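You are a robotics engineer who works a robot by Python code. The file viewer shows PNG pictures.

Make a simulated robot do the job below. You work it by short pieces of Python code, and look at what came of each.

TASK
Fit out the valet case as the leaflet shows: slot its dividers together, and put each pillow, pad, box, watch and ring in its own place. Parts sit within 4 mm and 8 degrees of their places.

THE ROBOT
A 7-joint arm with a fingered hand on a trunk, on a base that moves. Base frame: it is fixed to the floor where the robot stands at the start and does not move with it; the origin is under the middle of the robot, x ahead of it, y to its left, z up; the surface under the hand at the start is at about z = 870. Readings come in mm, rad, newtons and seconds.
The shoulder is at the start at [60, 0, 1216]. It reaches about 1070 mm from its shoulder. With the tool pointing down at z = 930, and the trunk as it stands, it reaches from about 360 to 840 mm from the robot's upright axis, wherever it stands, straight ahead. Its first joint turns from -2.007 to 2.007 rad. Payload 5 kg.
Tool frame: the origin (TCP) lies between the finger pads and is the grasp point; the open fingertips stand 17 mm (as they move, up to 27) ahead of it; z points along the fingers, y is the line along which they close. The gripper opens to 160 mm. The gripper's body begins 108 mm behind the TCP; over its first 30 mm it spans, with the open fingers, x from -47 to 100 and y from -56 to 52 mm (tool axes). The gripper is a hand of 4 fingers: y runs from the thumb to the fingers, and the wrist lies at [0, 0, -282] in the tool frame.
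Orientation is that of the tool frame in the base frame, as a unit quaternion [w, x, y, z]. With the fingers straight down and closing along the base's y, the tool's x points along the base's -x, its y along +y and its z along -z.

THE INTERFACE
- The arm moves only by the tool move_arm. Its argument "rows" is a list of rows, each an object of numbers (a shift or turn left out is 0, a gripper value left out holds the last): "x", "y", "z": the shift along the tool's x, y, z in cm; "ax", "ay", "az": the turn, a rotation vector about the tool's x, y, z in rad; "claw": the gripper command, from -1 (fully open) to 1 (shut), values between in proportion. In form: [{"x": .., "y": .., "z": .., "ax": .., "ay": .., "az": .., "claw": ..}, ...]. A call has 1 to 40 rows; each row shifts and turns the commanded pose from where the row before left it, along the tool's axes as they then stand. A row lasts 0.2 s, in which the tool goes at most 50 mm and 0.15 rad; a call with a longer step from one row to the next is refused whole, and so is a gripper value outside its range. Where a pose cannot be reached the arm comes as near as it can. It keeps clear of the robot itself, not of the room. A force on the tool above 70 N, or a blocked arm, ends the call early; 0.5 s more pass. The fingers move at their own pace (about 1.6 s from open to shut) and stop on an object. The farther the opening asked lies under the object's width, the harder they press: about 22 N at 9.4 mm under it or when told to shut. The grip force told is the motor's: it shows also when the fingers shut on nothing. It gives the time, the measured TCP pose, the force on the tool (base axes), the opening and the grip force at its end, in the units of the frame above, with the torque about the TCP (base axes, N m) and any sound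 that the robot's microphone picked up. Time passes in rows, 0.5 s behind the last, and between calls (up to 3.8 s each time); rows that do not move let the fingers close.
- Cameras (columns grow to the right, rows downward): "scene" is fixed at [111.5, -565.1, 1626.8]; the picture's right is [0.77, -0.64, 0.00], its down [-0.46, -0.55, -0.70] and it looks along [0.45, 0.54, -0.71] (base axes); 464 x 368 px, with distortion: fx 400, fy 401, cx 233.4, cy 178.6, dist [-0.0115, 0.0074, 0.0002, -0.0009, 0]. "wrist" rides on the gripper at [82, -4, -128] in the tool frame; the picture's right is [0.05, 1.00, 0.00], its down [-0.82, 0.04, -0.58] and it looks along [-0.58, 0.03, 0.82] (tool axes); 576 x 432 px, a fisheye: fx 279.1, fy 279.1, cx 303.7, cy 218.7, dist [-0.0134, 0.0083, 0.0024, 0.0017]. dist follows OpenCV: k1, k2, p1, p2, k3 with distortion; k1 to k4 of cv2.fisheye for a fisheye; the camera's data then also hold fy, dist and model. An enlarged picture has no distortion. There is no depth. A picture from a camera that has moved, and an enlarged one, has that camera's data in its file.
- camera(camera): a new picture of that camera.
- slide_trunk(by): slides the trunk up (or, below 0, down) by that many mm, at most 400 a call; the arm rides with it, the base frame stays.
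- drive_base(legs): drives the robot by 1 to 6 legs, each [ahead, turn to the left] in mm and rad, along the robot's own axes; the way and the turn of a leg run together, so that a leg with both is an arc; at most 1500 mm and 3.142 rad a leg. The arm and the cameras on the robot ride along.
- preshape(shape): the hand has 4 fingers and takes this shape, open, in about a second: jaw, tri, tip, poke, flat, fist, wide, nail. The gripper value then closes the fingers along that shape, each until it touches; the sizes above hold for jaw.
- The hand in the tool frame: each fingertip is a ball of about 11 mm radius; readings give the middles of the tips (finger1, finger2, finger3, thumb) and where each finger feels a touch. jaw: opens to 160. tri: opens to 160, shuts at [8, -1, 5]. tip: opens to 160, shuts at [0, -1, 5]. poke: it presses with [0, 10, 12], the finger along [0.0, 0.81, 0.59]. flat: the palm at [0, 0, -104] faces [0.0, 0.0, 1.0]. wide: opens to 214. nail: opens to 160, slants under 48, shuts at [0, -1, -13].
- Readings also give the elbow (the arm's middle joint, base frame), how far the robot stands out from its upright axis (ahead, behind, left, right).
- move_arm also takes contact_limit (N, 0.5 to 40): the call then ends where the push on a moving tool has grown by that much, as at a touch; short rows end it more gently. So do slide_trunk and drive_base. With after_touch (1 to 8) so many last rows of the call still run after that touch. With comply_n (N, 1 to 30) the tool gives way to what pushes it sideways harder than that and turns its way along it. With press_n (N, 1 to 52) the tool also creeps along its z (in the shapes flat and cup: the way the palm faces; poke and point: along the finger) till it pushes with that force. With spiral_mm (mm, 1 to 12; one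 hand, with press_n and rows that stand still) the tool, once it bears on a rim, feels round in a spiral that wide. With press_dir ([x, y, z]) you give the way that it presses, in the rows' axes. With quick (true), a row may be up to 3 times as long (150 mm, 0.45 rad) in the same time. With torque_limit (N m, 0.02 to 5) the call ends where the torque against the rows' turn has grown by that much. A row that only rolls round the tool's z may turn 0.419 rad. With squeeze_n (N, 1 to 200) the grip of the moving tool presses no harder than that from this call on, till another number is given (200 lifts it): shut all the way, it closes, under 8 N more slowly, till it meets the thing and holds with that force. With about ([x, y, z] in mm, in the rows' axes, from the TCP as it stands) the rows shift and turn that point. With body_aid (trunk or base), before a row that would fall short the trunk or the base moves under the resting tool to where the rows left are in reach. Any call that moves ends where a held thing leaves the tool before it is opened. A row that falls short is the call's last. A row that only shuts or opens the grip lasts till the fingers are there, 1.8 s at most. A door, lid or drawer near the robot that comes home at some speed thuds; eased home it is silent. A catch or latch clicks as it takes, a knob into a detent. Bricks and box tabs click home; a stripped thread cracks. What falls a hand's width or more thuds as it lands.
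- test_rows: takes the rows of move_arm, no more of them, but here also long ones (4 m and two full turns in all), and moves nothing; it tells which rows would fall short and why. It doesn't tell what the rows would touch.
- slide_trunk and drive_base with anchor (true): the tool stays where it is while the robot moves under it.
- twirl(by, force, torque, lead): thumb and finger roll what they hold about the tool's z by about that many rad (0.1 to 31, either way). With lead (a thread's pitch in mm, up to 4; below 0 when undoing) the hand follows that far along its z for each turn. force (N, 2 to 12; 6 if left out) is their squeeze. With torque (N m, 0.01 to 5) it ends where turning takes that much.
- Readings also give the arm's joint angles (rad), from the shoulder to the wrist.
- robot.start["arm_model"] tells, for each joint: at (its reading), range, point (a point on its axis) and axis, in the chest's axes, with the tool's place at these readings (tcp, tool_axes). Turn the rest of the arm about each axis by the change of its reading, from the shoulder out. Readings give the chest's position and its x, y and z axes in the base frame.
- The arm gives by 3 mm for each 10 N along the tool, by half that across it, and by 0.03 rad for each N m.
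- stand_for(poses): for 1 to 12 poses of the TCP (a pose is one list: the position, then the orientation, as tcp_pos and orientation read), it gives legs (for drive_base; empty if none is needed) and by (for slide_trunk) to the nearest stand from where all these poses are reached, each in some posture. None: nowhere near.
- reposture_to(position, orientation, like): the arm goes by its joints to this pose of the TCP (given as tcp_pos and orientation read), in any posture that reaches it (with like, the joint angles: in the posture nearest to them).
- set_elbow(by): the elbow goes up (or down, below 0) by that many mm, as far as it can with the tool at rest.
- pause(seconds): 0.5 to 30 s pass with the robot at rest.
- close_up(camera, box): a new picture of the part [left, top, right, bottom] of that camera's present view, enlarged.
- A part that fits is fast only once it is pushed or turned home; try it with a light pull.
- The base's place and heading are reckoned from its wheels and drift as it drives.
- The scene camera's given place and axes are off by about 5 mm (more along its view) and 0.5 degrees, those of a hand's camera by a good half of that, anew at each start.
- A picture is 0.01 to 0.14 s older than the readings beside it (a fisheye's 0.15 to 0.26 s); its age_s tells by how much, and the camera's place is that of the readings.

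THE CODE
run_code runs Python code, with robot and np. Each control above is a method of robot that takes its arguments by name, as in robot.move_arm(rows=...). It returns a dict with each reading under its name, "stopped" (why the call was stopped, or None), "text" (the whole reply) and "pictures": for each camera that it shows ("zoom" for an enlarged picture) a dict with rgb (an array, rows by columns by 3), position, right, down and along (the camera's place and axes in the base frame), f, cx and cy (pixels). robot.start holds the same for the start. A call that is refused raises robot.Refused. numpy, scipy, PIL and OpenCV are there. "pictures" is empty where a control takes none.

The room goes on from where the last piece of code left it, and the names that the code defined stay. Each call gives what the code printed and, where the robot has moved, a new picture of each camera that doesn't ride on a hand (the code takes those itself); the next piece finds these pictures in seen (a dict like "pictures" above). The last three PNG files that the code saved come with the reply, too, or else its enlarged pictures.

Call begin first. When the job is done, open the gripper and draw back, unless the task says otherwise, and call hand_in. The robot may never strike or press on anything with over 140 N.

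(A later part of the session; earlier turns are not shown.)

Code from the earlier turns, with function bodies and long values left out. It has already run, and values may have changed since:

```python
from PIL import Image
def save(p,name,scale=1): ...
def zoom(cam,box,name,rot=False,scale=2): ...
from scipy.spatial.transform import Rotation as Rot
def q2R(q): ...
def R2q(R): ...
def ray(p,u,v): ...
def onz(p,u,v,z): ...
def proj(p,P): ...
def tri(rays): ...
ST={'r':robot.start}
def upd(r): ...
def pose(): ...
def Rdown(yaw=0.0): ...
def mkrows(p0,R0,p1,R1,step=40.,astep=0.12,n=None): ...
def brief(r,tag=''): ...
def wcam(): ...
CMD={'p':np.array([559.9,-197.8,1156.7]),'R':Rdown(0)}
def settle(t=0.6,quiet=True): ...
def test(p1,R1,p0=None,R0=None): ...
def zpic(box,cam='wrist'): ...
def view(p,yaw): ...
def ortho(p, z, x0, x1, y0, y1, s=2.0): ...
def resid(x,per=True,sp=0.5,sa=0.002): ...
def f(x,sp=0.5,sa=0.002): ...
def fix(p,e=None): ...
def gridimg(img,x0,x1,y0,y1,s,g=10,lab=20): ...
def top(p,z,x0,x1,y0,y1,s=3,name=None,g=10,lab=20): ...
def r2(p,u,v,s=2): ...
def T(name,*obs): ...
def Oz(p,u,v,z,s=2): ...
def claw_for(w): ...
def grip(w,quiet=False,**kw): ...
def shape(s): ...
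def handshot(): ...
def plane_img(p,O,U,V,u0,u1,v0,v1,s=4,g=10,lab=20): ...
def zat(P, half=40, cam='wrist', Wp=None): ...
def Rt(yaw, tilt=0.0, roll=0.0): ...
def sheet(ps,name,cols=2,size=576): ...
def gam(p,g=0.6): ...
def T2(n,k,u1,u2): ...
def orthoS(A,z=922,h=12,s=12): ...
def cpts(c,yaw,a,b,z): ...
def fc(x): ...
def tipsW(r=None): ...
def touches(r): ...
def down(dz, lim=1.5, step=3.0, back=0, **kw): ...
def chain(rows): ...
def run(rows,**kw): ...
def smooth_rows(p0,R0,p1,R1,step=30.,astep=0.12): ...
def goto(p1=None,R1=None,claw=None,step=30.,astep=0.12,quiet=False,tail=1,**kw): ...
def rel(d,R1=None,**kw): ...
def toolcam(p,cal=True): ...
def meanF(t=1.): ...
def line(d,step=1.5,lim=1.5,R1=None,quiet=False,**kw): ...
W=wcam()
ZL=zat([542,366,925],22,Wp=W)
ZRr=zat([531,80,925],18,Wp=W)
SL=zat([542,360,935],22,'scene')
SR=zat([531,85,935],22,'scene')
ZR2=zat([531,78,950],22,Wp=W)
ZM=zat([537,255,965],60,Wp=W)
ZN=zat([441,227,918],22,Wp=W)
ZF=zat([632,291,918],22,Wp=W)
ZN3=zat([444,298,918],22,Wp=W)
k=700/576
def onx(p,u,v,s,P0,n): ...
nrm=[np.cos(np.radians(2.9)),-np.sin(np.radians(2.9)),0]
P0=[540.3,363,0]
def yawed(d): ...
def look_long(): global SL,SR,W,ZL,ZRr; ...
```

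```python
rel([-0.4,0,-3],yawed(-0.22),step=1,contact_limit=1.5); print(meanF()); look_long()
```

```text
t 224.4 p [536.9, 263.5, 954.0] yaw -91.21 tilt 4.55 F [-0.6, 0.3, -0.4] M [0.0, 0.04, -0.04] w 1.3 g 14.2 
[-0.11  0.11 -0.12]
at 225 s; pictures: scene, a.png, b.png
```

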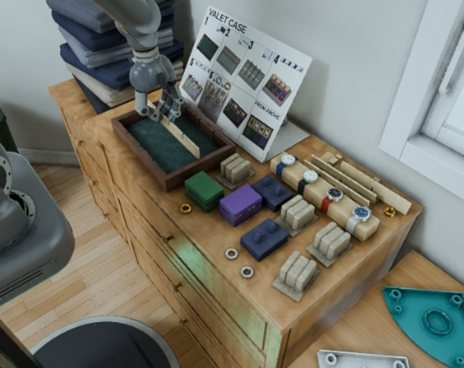

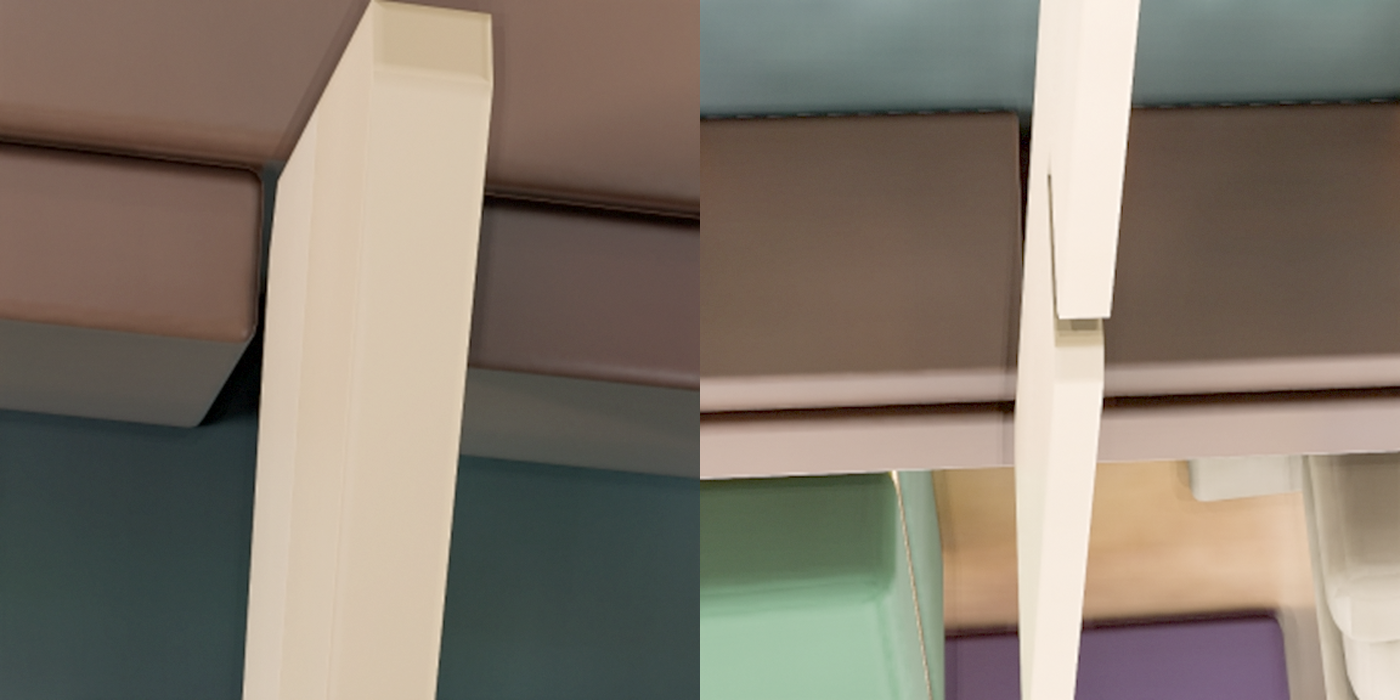

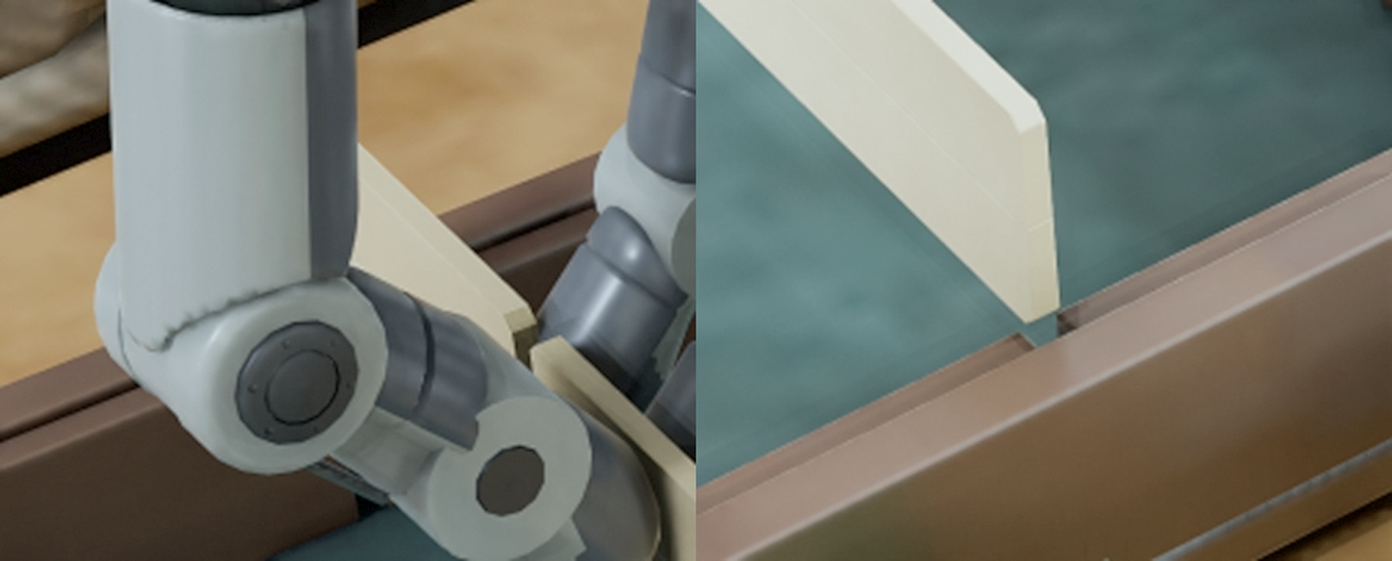

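```python
rel([0.25,0,-1],yawed(0.13),step=1,contact_limit=1.5); print(meanF()); look_long()
```

```text
t 226.2 p [537.6, 264.7, 951.7] yaw -91.21 tilt 4.55 F [-0.1, 0.7, -0.2] M [0.0, 0.0, 0.03] w 1.3 g 13.6 
[ 0.01  0.15 -0.52]
at 227 s; pictures: scene, a.png, b.png
```

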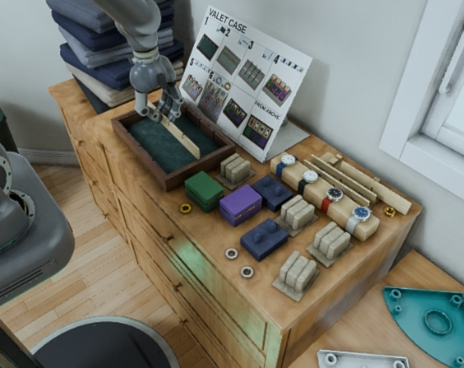

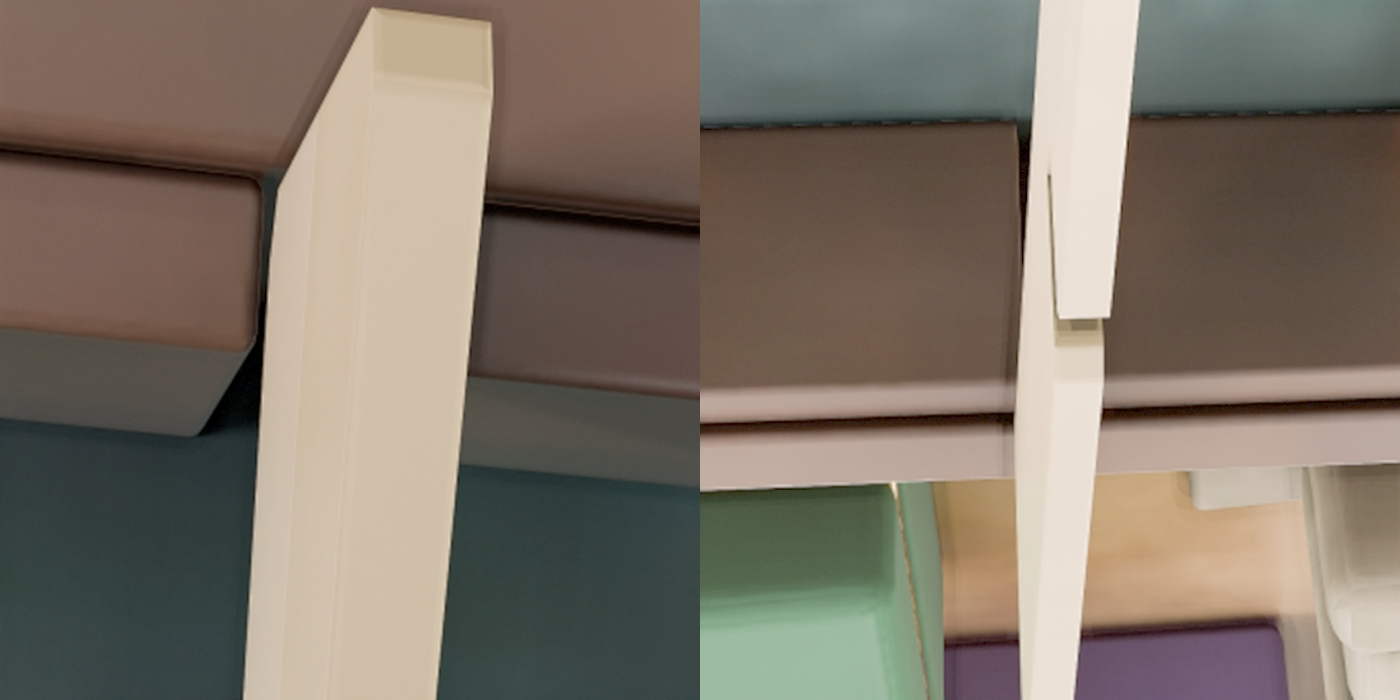

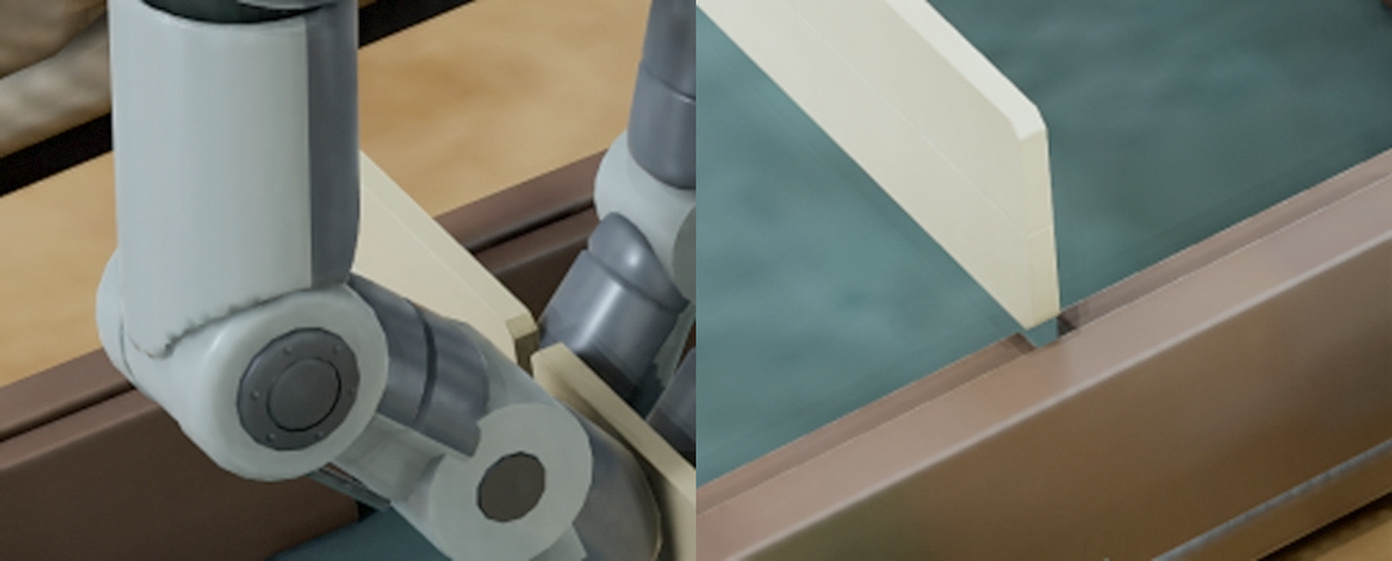

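```python
rel([0.45,0,0],yawed(0.04),quiet=True); r=line([0,0,-6],0.75,1.5); print(meanF()); look_long()
```

```text
t 229.6 p [536.6, 264.2, 946.3] yaw -91.21 tilt 4.55 F [0.6, 1.0, -0.2] M [0.01, -0.02, 0.04] w 1.3 g 14.1 
   ['touch: [[31.4, 2.4, 5.0], [0.1, 2.2, 4.9], [-30.0, 0.3, 5.1], [0.2, -2.0, 4.4]]']
[0.43 0.9  0.27]
at 231 s; pictures: scene, a.png, b.png
```

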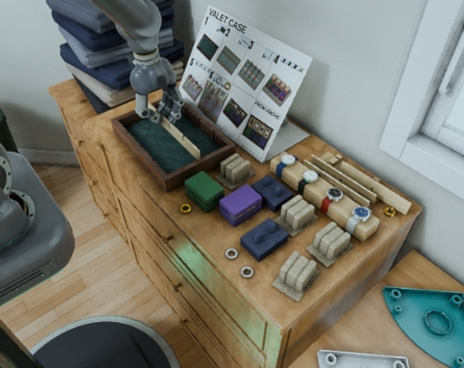

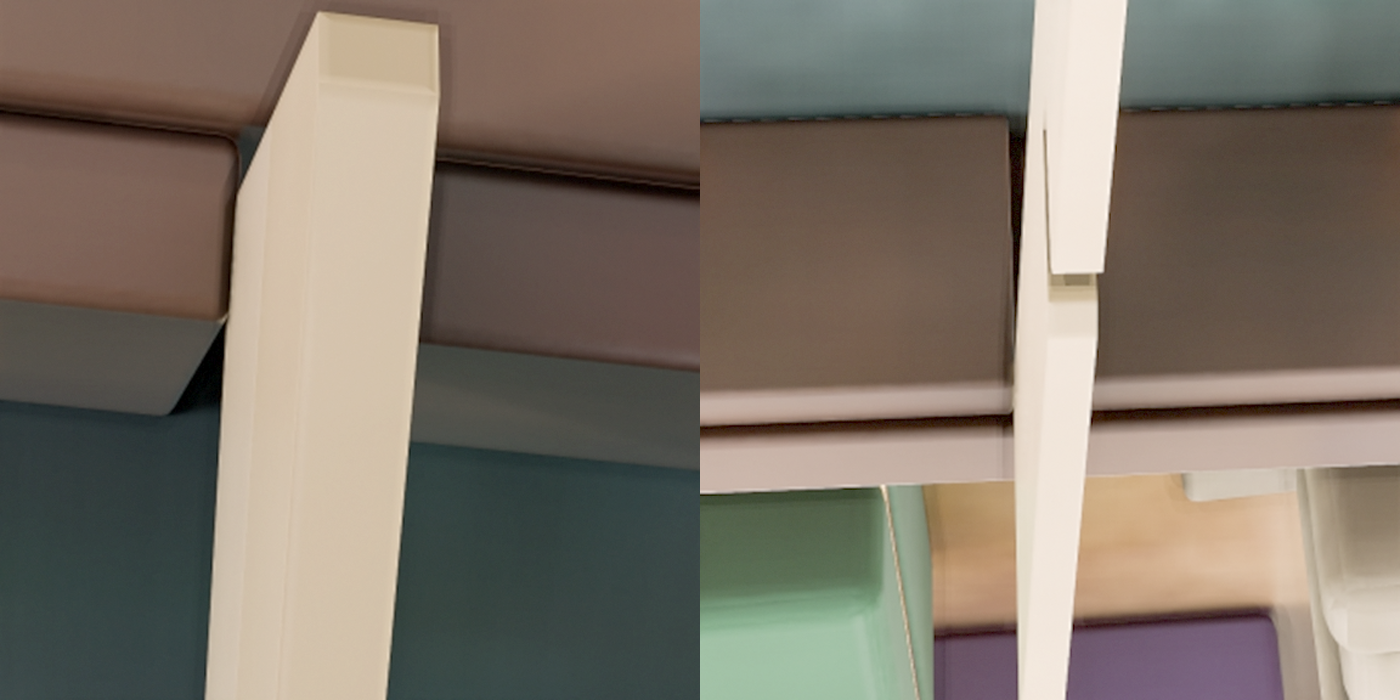

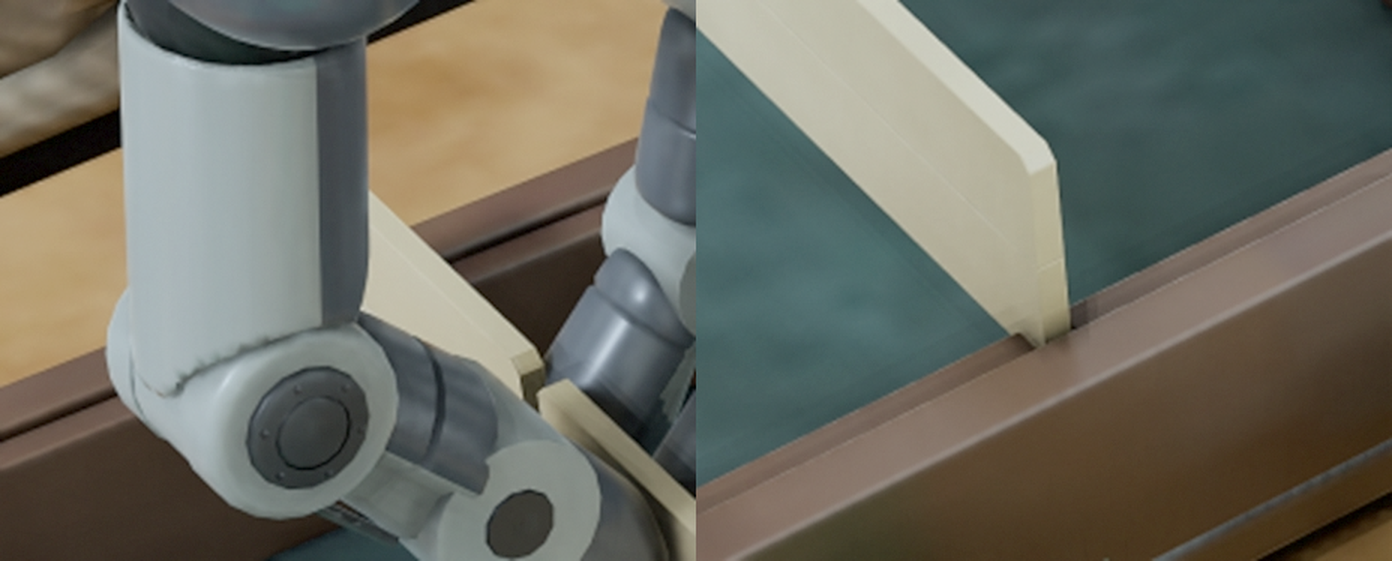

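```python
rel([0.2,0.7,0],quiet=True); r=line([0,0,-14],1.5,3); print(meanF())
if not r['stopped']:
    r=line([0,0,-17],1.0,3); print(meanF())
look_long(); save(W,'w.png',2)
```

```text
t 233.6 p [537.1, 264.9, 933.5] yaw -91.37 tilt 4.46 F [0.6, -0.3, -0.4] M [0.01, -0.03, -0.04] w 1.3 g 14.1 
   ['touch: [[30.9, 2.3, 4.7], [0.0, 1.9, 4.9], [-29.8, 0.5, 4.6], [-1.1, -2.1, 4.5]]']
[ 0.13  0.41 -0.19]
 t 238.3 p [537.1, 266.5, 914.8] yaw -91.21 tilt 4.55 F [-0.3, -0.1, -1.1] M [0.0, -0.03, 0.0] w 1.3 g 14.3 
   ['touch: [[31.3, 2.1, 5.3], [0.1, 0.3, 5.1], [-29.3, 1.0, 5.1], [-0.3, -2.0, 4.6]]']
[ 0.22 -0.19 -0.42]
at 239 s; pictures: scene, a.png, b.png, w.png
```

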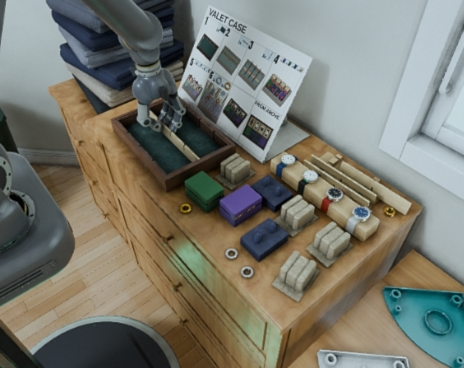

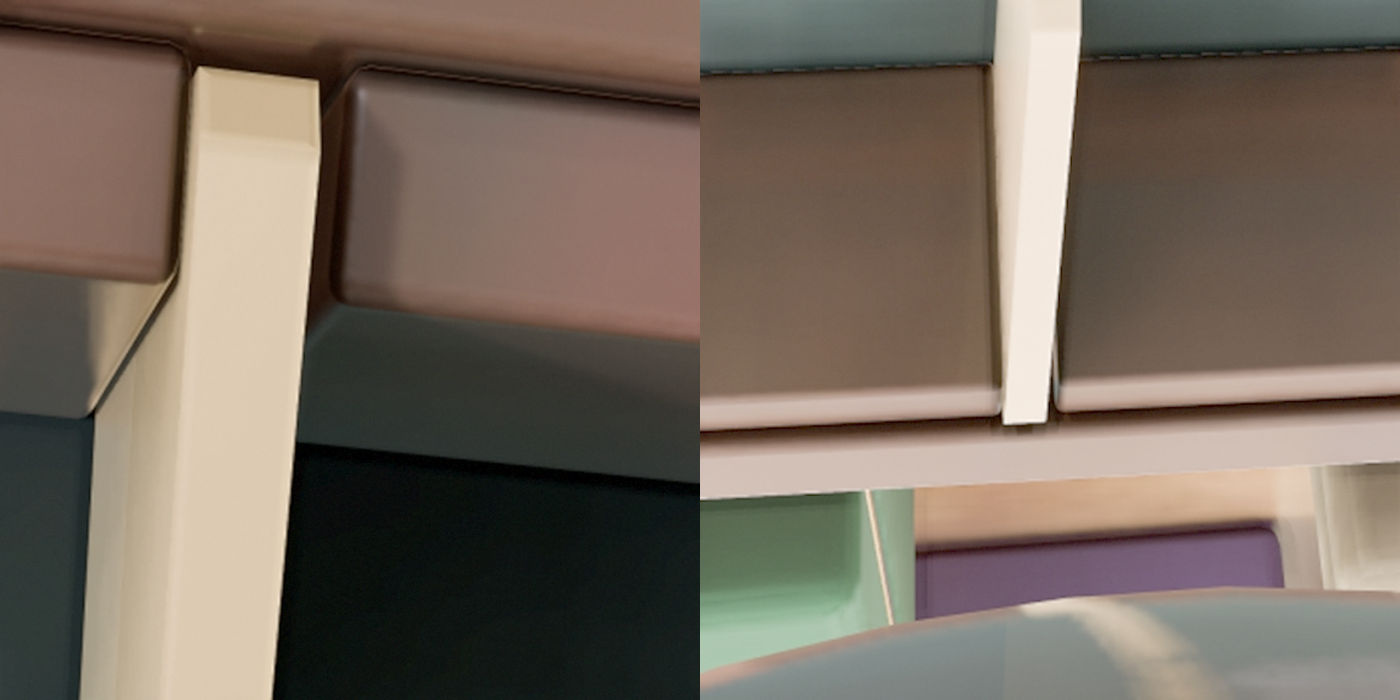

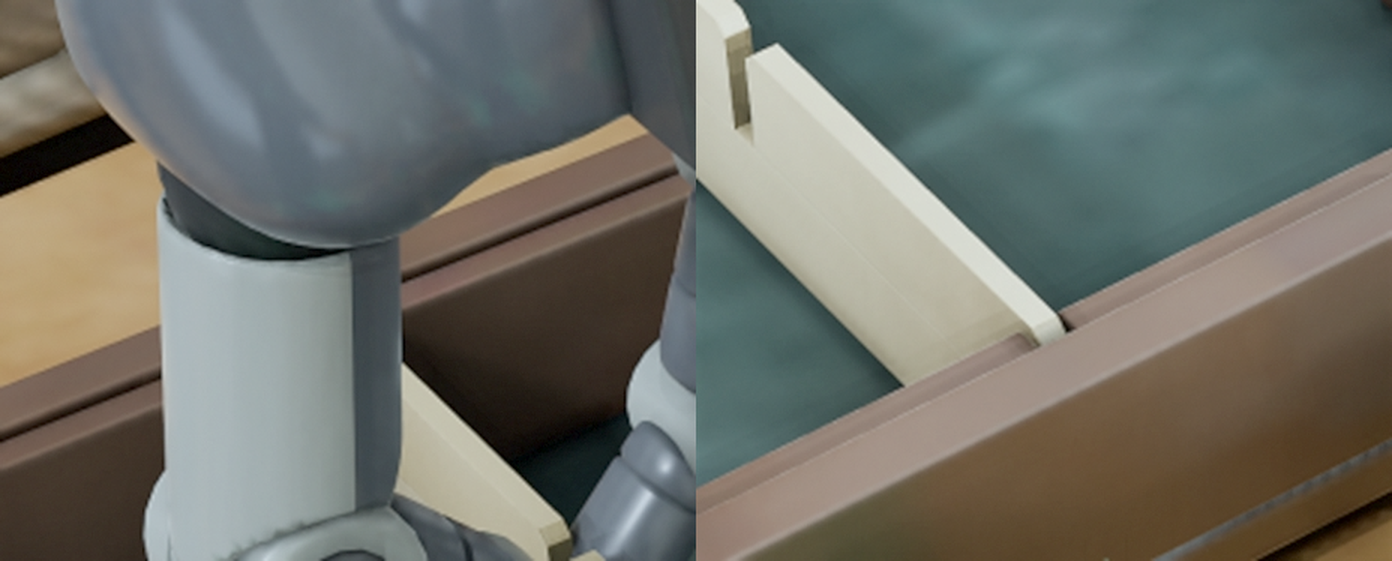

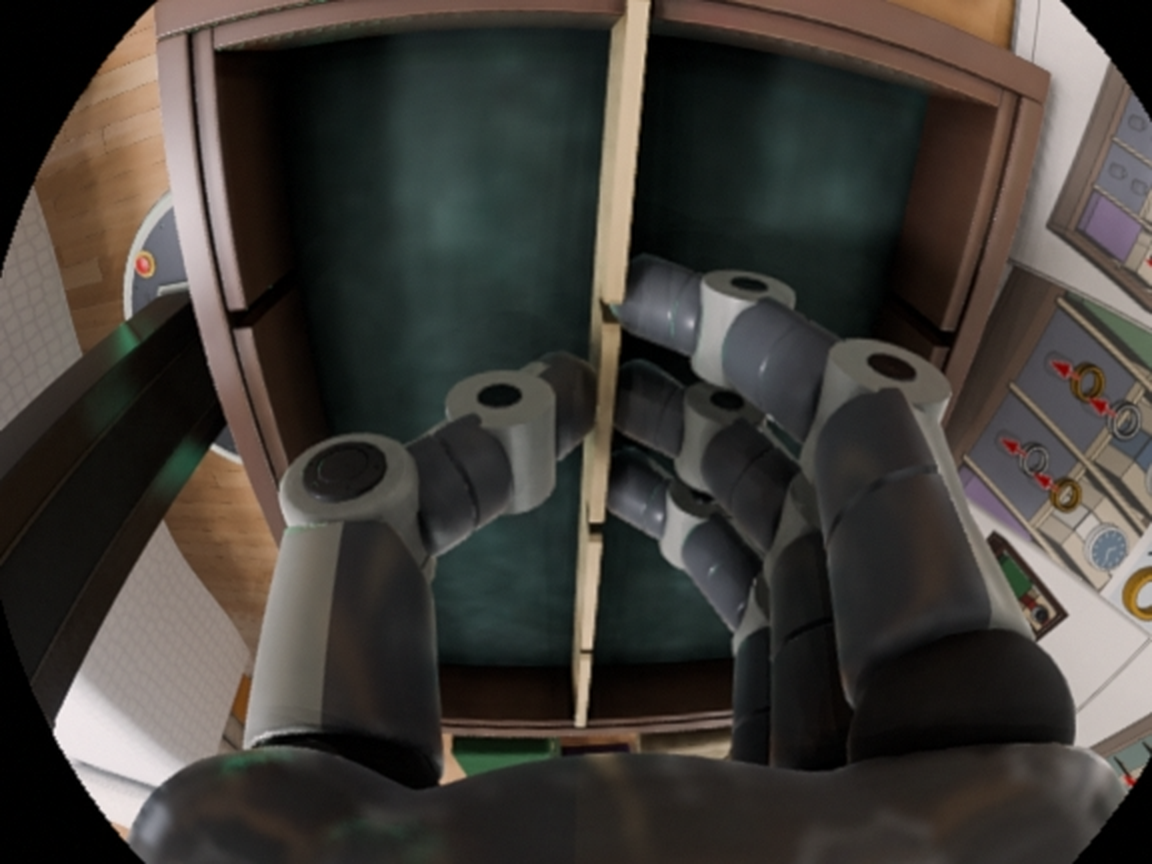

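```python
r=line([0,0,-6],0.7,2.5); print(meanF(),ST['r']['tcp_pos'])
if r['stopped']:
    grip(16); rel([0,0,30],step=10,contact_limit=3); rel([0,0,60],quiet=True); settle(1)
    look_long(); save(W,'w.png',2)
```

```text
t 240.8 p [536.9, 265.3, 916.0] yaw -91.21 tilt 4.55 F [0.9, -0.4, 2.5] M [-0.05, 0.0, 0.02] w 1.3 g 13.8 STOP stopped in row 5: the force on the tool changed by as much as was asked; the commanded pose now lies on the row's line, as far along as the tool got
   ['touch: [[30.7, 2.5, 4.5], [-0.1, 1.1, 5.7], [-29.8, 1.4, 5.0], [-0.3, -3.4, 5.1]]']
[ 0.22 -0.18  1.11] [536.9, 265.3, 916.0]
 t 243.1 p [536.9, 265.4, 915.6] yaw -91.21 tilt 4.55 F [0.1, 0.1, -0.3] M [-0.02, 0.0, -0.02] w 16.4 g 0.0 
   tips [[30.2, 18.1, 5.5], [-0.5, 18.4, 6.0], [-30.6, 17.5, 6.3], [0.3, -19.8, 4.4]] []
 t 244.9 p [537.0, 264.8, 943.9] yaw -91.21 tilt 4.55 F [-0.5, -0.5, 0.1] M [0.01, 0.01, 0.03] w 16.5 g 0.0
at 247 s; pictures: scene, a.png, b.png, w.png
```

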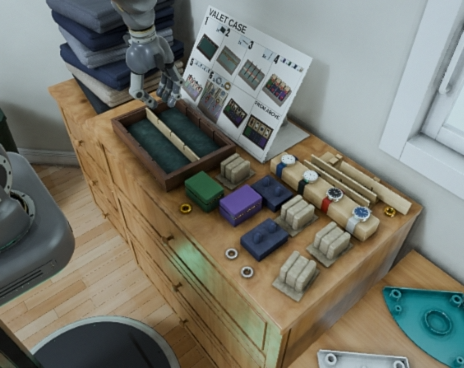

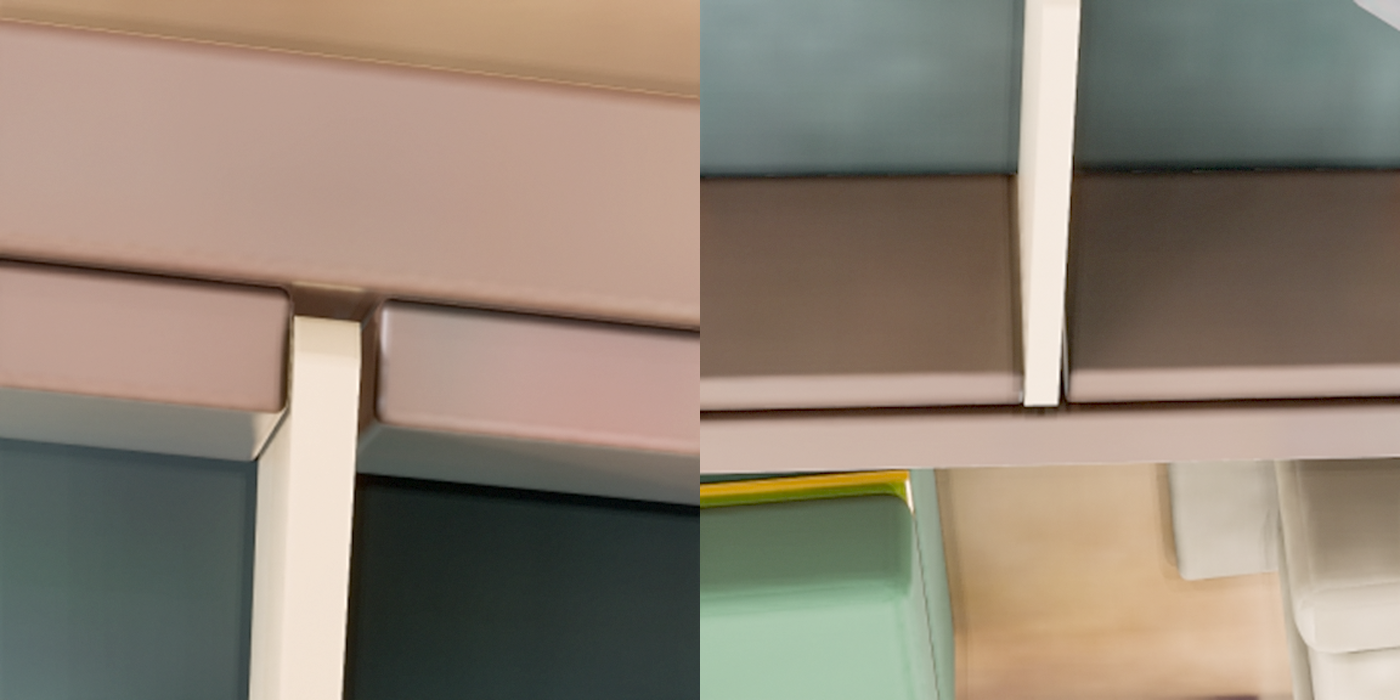

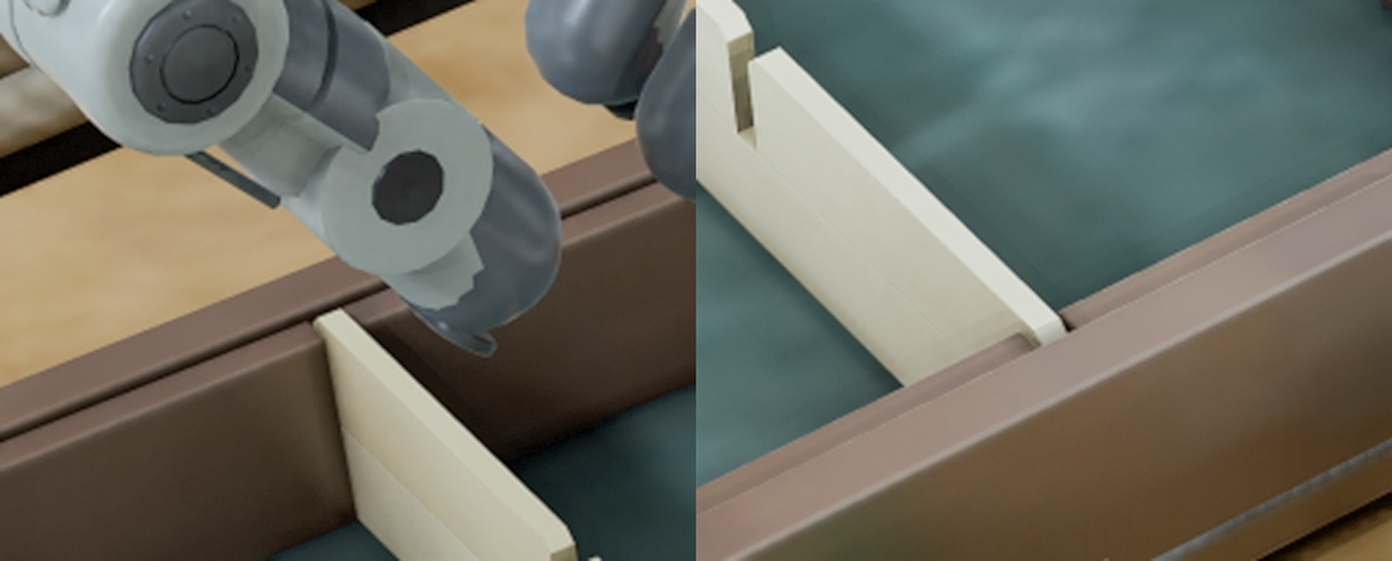

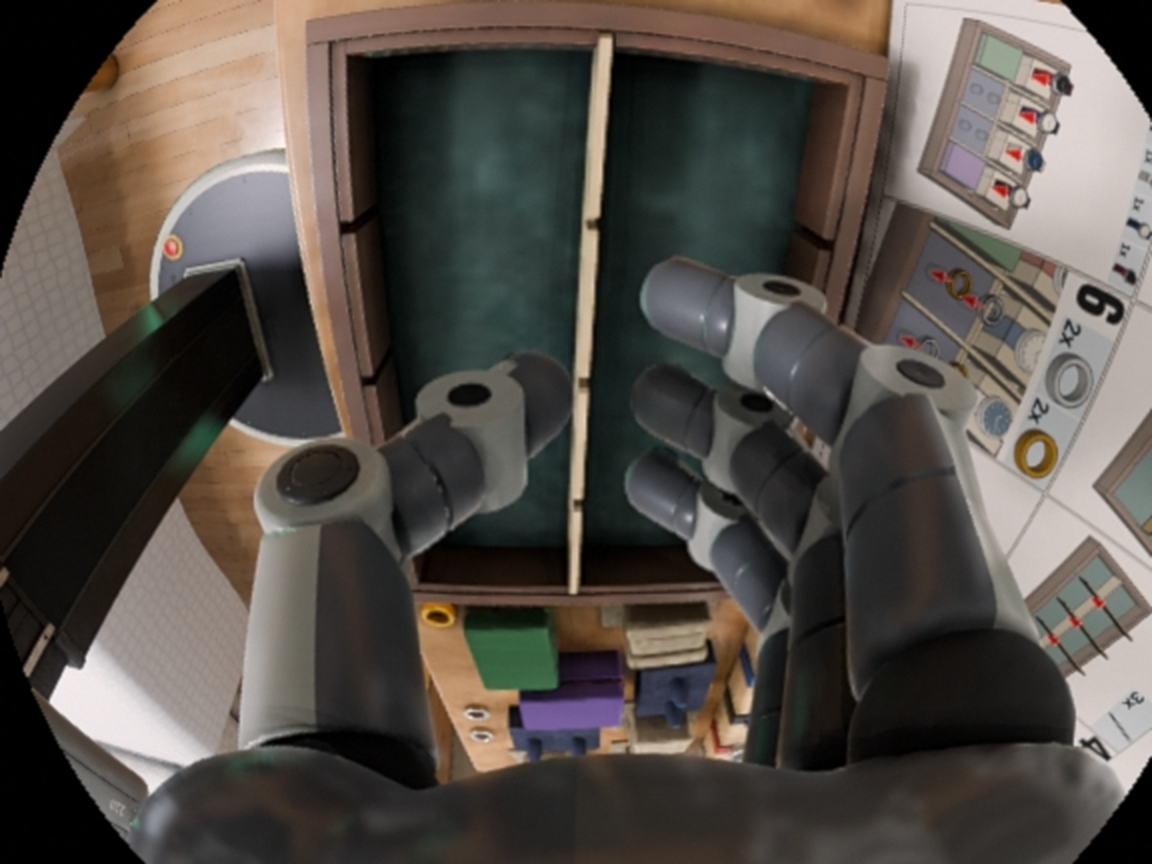

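```python
goto([560,-120,1020],quiet=True,claw=claw_for(12)); goto([790,-170,1000],Rt(-87.5,4.5),quiet=True); goto([805,-205,960],step=15,contact_limit=3); r=settle(1,False)
W=wcam(); Wf=fix(W); save(W,'w.png',2)
Z=zat([795,-180,912],110,Wp=W); top(Z,912,720,860,-280,-80,5,'a.png',5,20)
```

```text
t 257.5 p [804.2, -203.6, 960.8] yaw -87.31 tilt 4.39 F [-0.3, -0.2, -1.0] M [-0.01, 0.01, 0.0] w 12.5 g 0.1 
 t 258.5 p [804.1, -203.6, 961.0] yaw -87.15 tilt 4.30 F [-0.3, 0.2, 0.0] M [-0.01, -0.01, 0.01] w 12.5 g 0.1
at 258 s; pictures: scene, w.png, a.png
```

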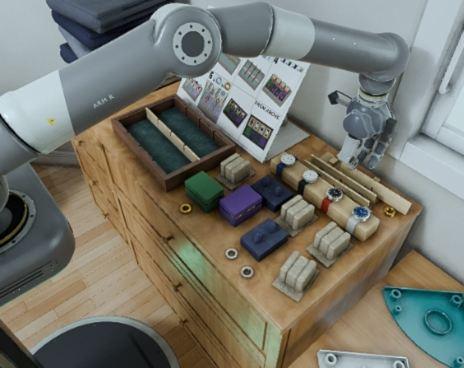

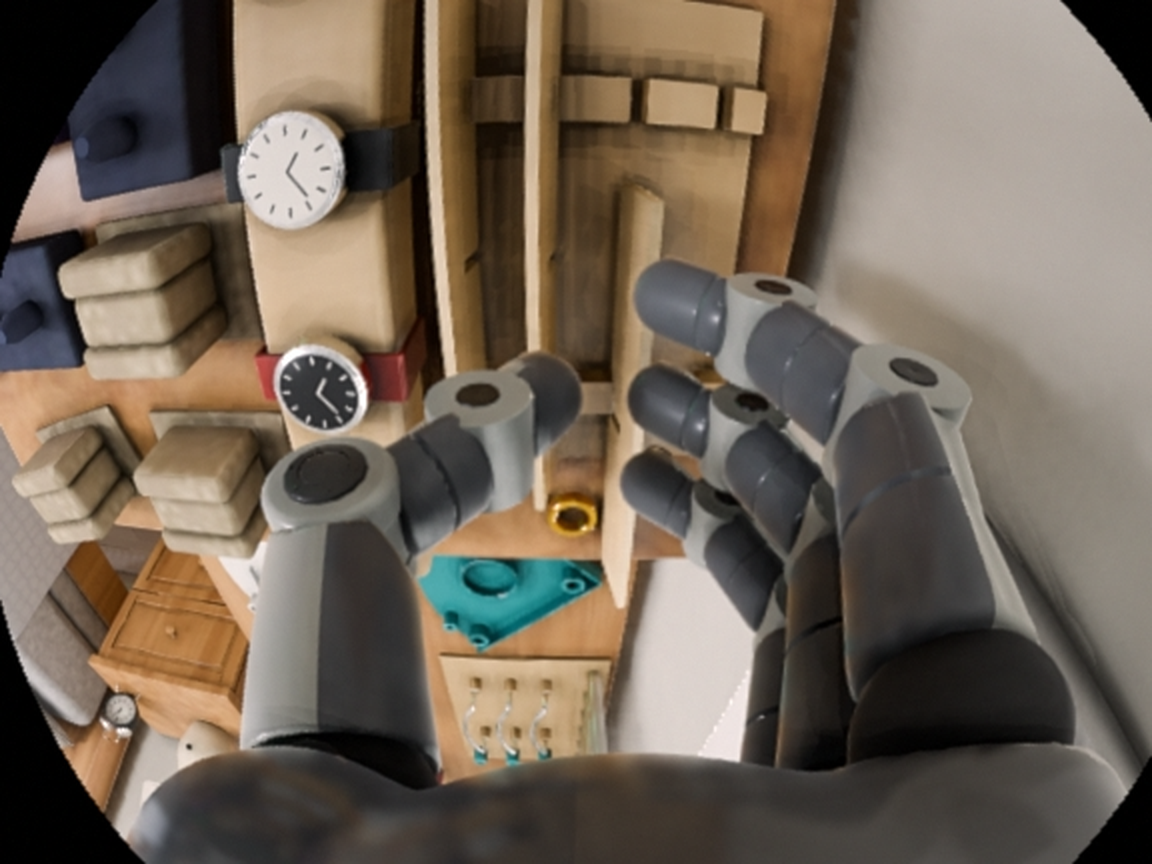

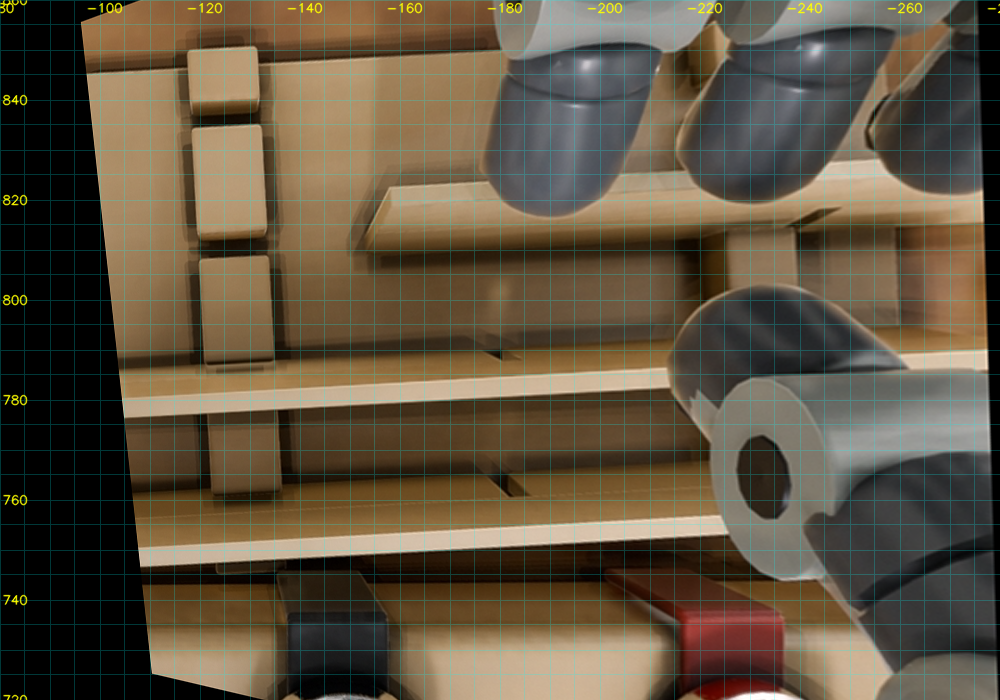

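```python
def sync(n=None):
    r=settle(0.6); CMD['p']=np.array(r['tcp_pos'],float); return r
test([823.5,-209,910],Rt(-87,2.5))
grip(8,quiet=True)
CMD['p']=CMD['p']+np.array([-0.9,1.2,0.8])
goto([823.6,-209,935],Rt(-87,2.5),step=10,contact_limit=3); r=settle(1,False); print(tipsW())
W=wcam(); Z=zat([823,-205,915],70,Wp=W); save(Z,'a.png',2)
```

```text
every row is in reach
fingertips at the last pose, as now bent (base frame): [[837.0, -178.0, 905.0], [840.0, -208.0, 905.0], [841.0, -238.0, 905.0], [805.0, -210.0, 906.0]]
 t 261.7 p [821.2, -209.0, 935.0] yaw -86.99 tilt 2.52 F [0.1, -0.6, 0.3] M [0.01, 0.02, -0.03] w 9.1 g 0.1 
 t 262.7 p [821.2, -209.0, 934.9] yaw -86.83 tilt 2.45 F [-0.1, 0.6, -0.5] M [0.03, -0.03, -0.01] w 9.1 g 0.0 
[[ 834.41 -178.67  928.82]
 [ 836.7  -207.98  929.75]
 [ 837.88 -238.56  929.94]
 [ 804.39 -210.57  929.19]]
at 263 s; pictures: scene, a.png
```

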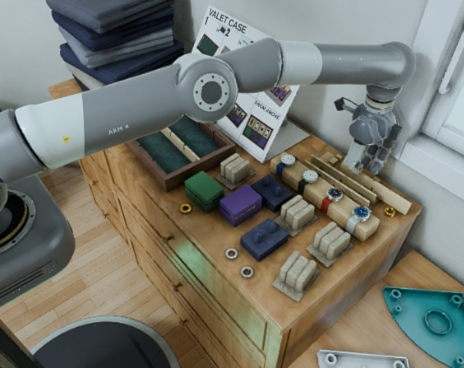

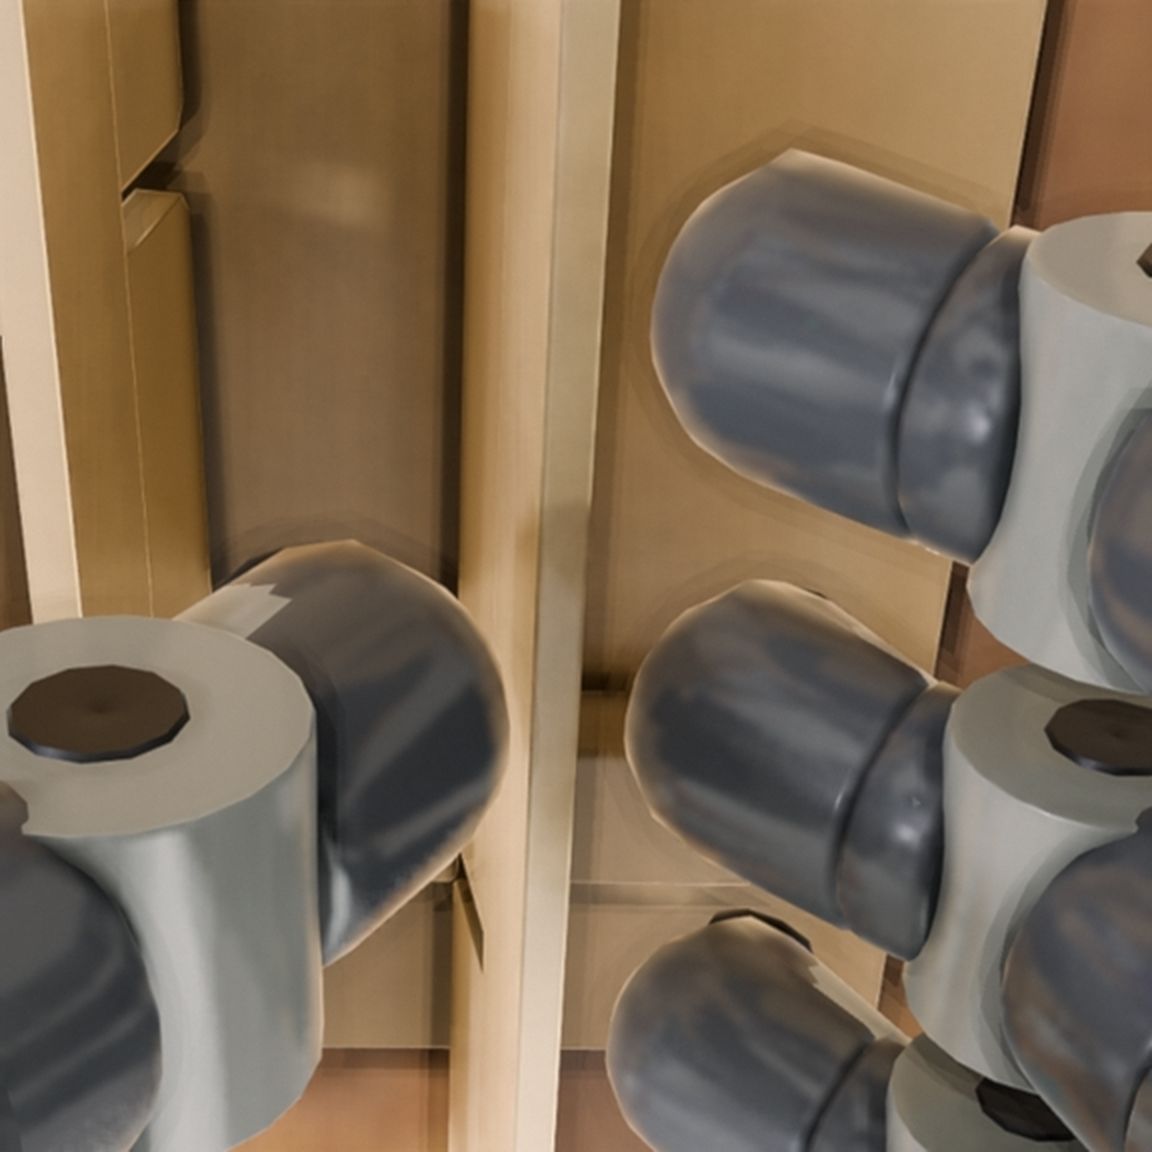

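```python
def relTCP(p,u,v,z,s=2):
    # offset (base axes) from the TCP of a pixel lying at base height z
    q=toolcam(p); o,d=r2(q,u,v,s); pm,Rm=pose(); R=CMD['R']
    o=R@o; d=R@d; return o+d*((z-pm[2])-o[2])/d[2]
A=(relTCP(Z,540,560,911.5)+relTCP(Z,586,560,911.5))/2; B=(relTCP(Z,518,1140,911.5)+relTCP(Z,555,1140,911.5))/2
print(A,B,np.degrees(np.arctan2(B[0]-A[0],A[1]-B[1])))
x0_=A[0]+(B[0]-A[0])*(0-A[1])/(B[1]-A[1]); print('dx',x0_)
rel([x0_+0.3,0,-10],step=5,quiet=True)
r=line([0,0,-15.5],1.2,1.5); print(meanF(),tipsW(),touches(ST['r']))
W=wcam(); Z=zat([823,-205,908],70,Wp=W); save(Z,'a.png',2)
```

```text
[  0.63   3.71 -23.4 ] [  4.19 -57.3  -23.4 ] 3.3349789532071603
dx 0.8487889495004077
 t 266.9 p [824.0, -210.7, 908.7] yaw -86.83 tilt 2.44 F [0.4, 0.7, 1.0] M [-0.01, 0.02, 0.02] w 9.0 g 0.1 
   ['touch: [-, -, -, [-0.5, -36.1, -4.6]]']
[ 0.25 -0.07  0.24] [[ 837.31 -180.37  902.82]
 [ 839.6  -209.68  903.75]
 [ 840.78 -240.26  903.94]
 [ 807.29 -212.27  903.19]] []
at 268 s; pictures: scene, a.png
```

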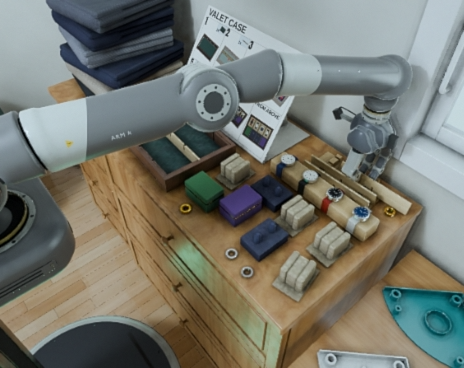

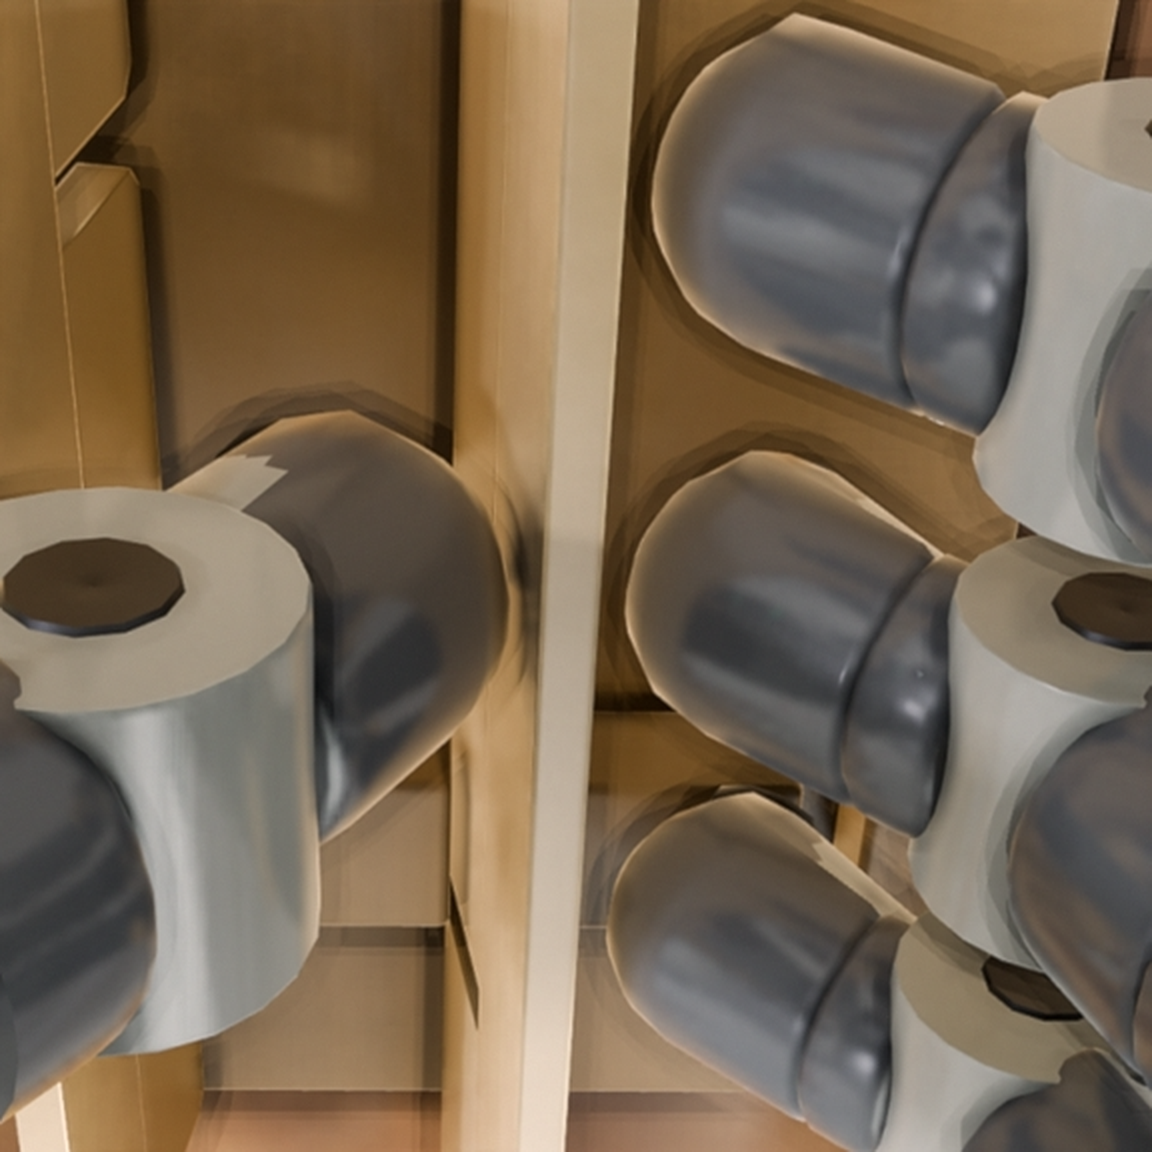

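```python
DT=Rdown(-90).T@Rt(-90,4.5)
def Rp(yaw): return Rdown(yaw)@DT
r=run([dict(claw=1.),dict(x=0.),dict(x=0.)],squeeze_n=14); brief(r); print(r['fingertips'],touches(r)); print(meanF())
r=line([0,0,20],1.5,4); print(meanF())
assert not r['stopped']
goto(CMD['p']+[-5,0,55],step=15,quiet=True,contact_limit=5); goto([600,-170,1000],Rp(-60),quiet=True)
CC=np.array([536.5,222.3]); CY=-2.25
ex=np.array([np.cos(np.radians(CY)),np.sin(np.radians(CY))]); ey=np.array([-ex[1],ex[0]])
def cxy(a,b): return CC+a*ex+b*ey
goto([*cxy(-47,71.2),1000],Rp(CY),quiet=True); goto([*cxy(-47,71.2),960],step=10,contact_limit=3); r=settle(1.2,False); print(touches(r))
def look_short(b):
    global W,ZN,ZF,ZM,SN,SF
    W=wcam(); ZN=zat([*cxy(-97,b),920],22,Wp=W); ZF=zat([*cxy(97,b),918],20,Wp=W)
    SN=zat([*cxy(-97,b),925],14,'scene'); SF=zat([*cxy(97,b),925],14,'scene')
    sheet([gam(ZN,.7),gam(ZF,.6)],'a.png',2,700)
    Image.fromarray(np.hstack([gam(SN,.7),gam(SF,.7)])).resize((1392,561),Image.LANCZOS).save('b.png')
look_short(71.2); save(W,'w.png',2)
```

```text
t 269.2 p [824.0, -210.7, 908.8] yaw -86.91 tilt 2.52 F [-0.7, -0.1, 0.3] M [-0.02, 0.01, -0.03] w 1.0 g 14.0 
[[29.9, 8.6, 6.6], [0.2, 10.0, 6.2], [-30.1, 9.1, 5.9], [0.4, -12.9, 4.1]] ['touch: [[29.6, 0.9, 5.5], [0.1, 1.0, 5.0], [-30.3, 2.1, 5.7], [0.1, -3.1, 6.0]]']
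[-0.24 -0.23 -0.03]
 t 273.5 p [824.1, -209.4, 927.6] yaw -86.83 tilt 2.52 F [0.0, 1.4, -0.3] M [0.0, -0.03, 0.0] w 1.0 g 13.6 
   ['touch: [[29.9, 1.4, 4.6], [-0.3, 1.2, 5.2], [-29.9, 2.1, 4.8], [0.2, -3.5, 4.7]]']
[ 0.16 -0.07 -0.14]
 t 287.3 p [490.1, 292.8, 955.8] yaw -2.18 tilt 4.01 F [-0.2, -0.1, -1.1] M [-0.01, 0.05, 0.01] w 0.2 g 13.7 
 t 288.5 p [490.1, 292.7, 956.1] yaw -2.18 tilt 4.01 F [-0.3, -0.2, -0.1] M [0.01, 0.01, 0.03] w 0.2 g 14.2 
['touch: [[30.5, -0.1, 5.7], [-0.3, 1.4, 4.6], [-30.9, 2.1, 4.7], [-0.5, -2.9, 4.5]]']
at 289 s; pictures: scene, a.png, b.png, w.png
```

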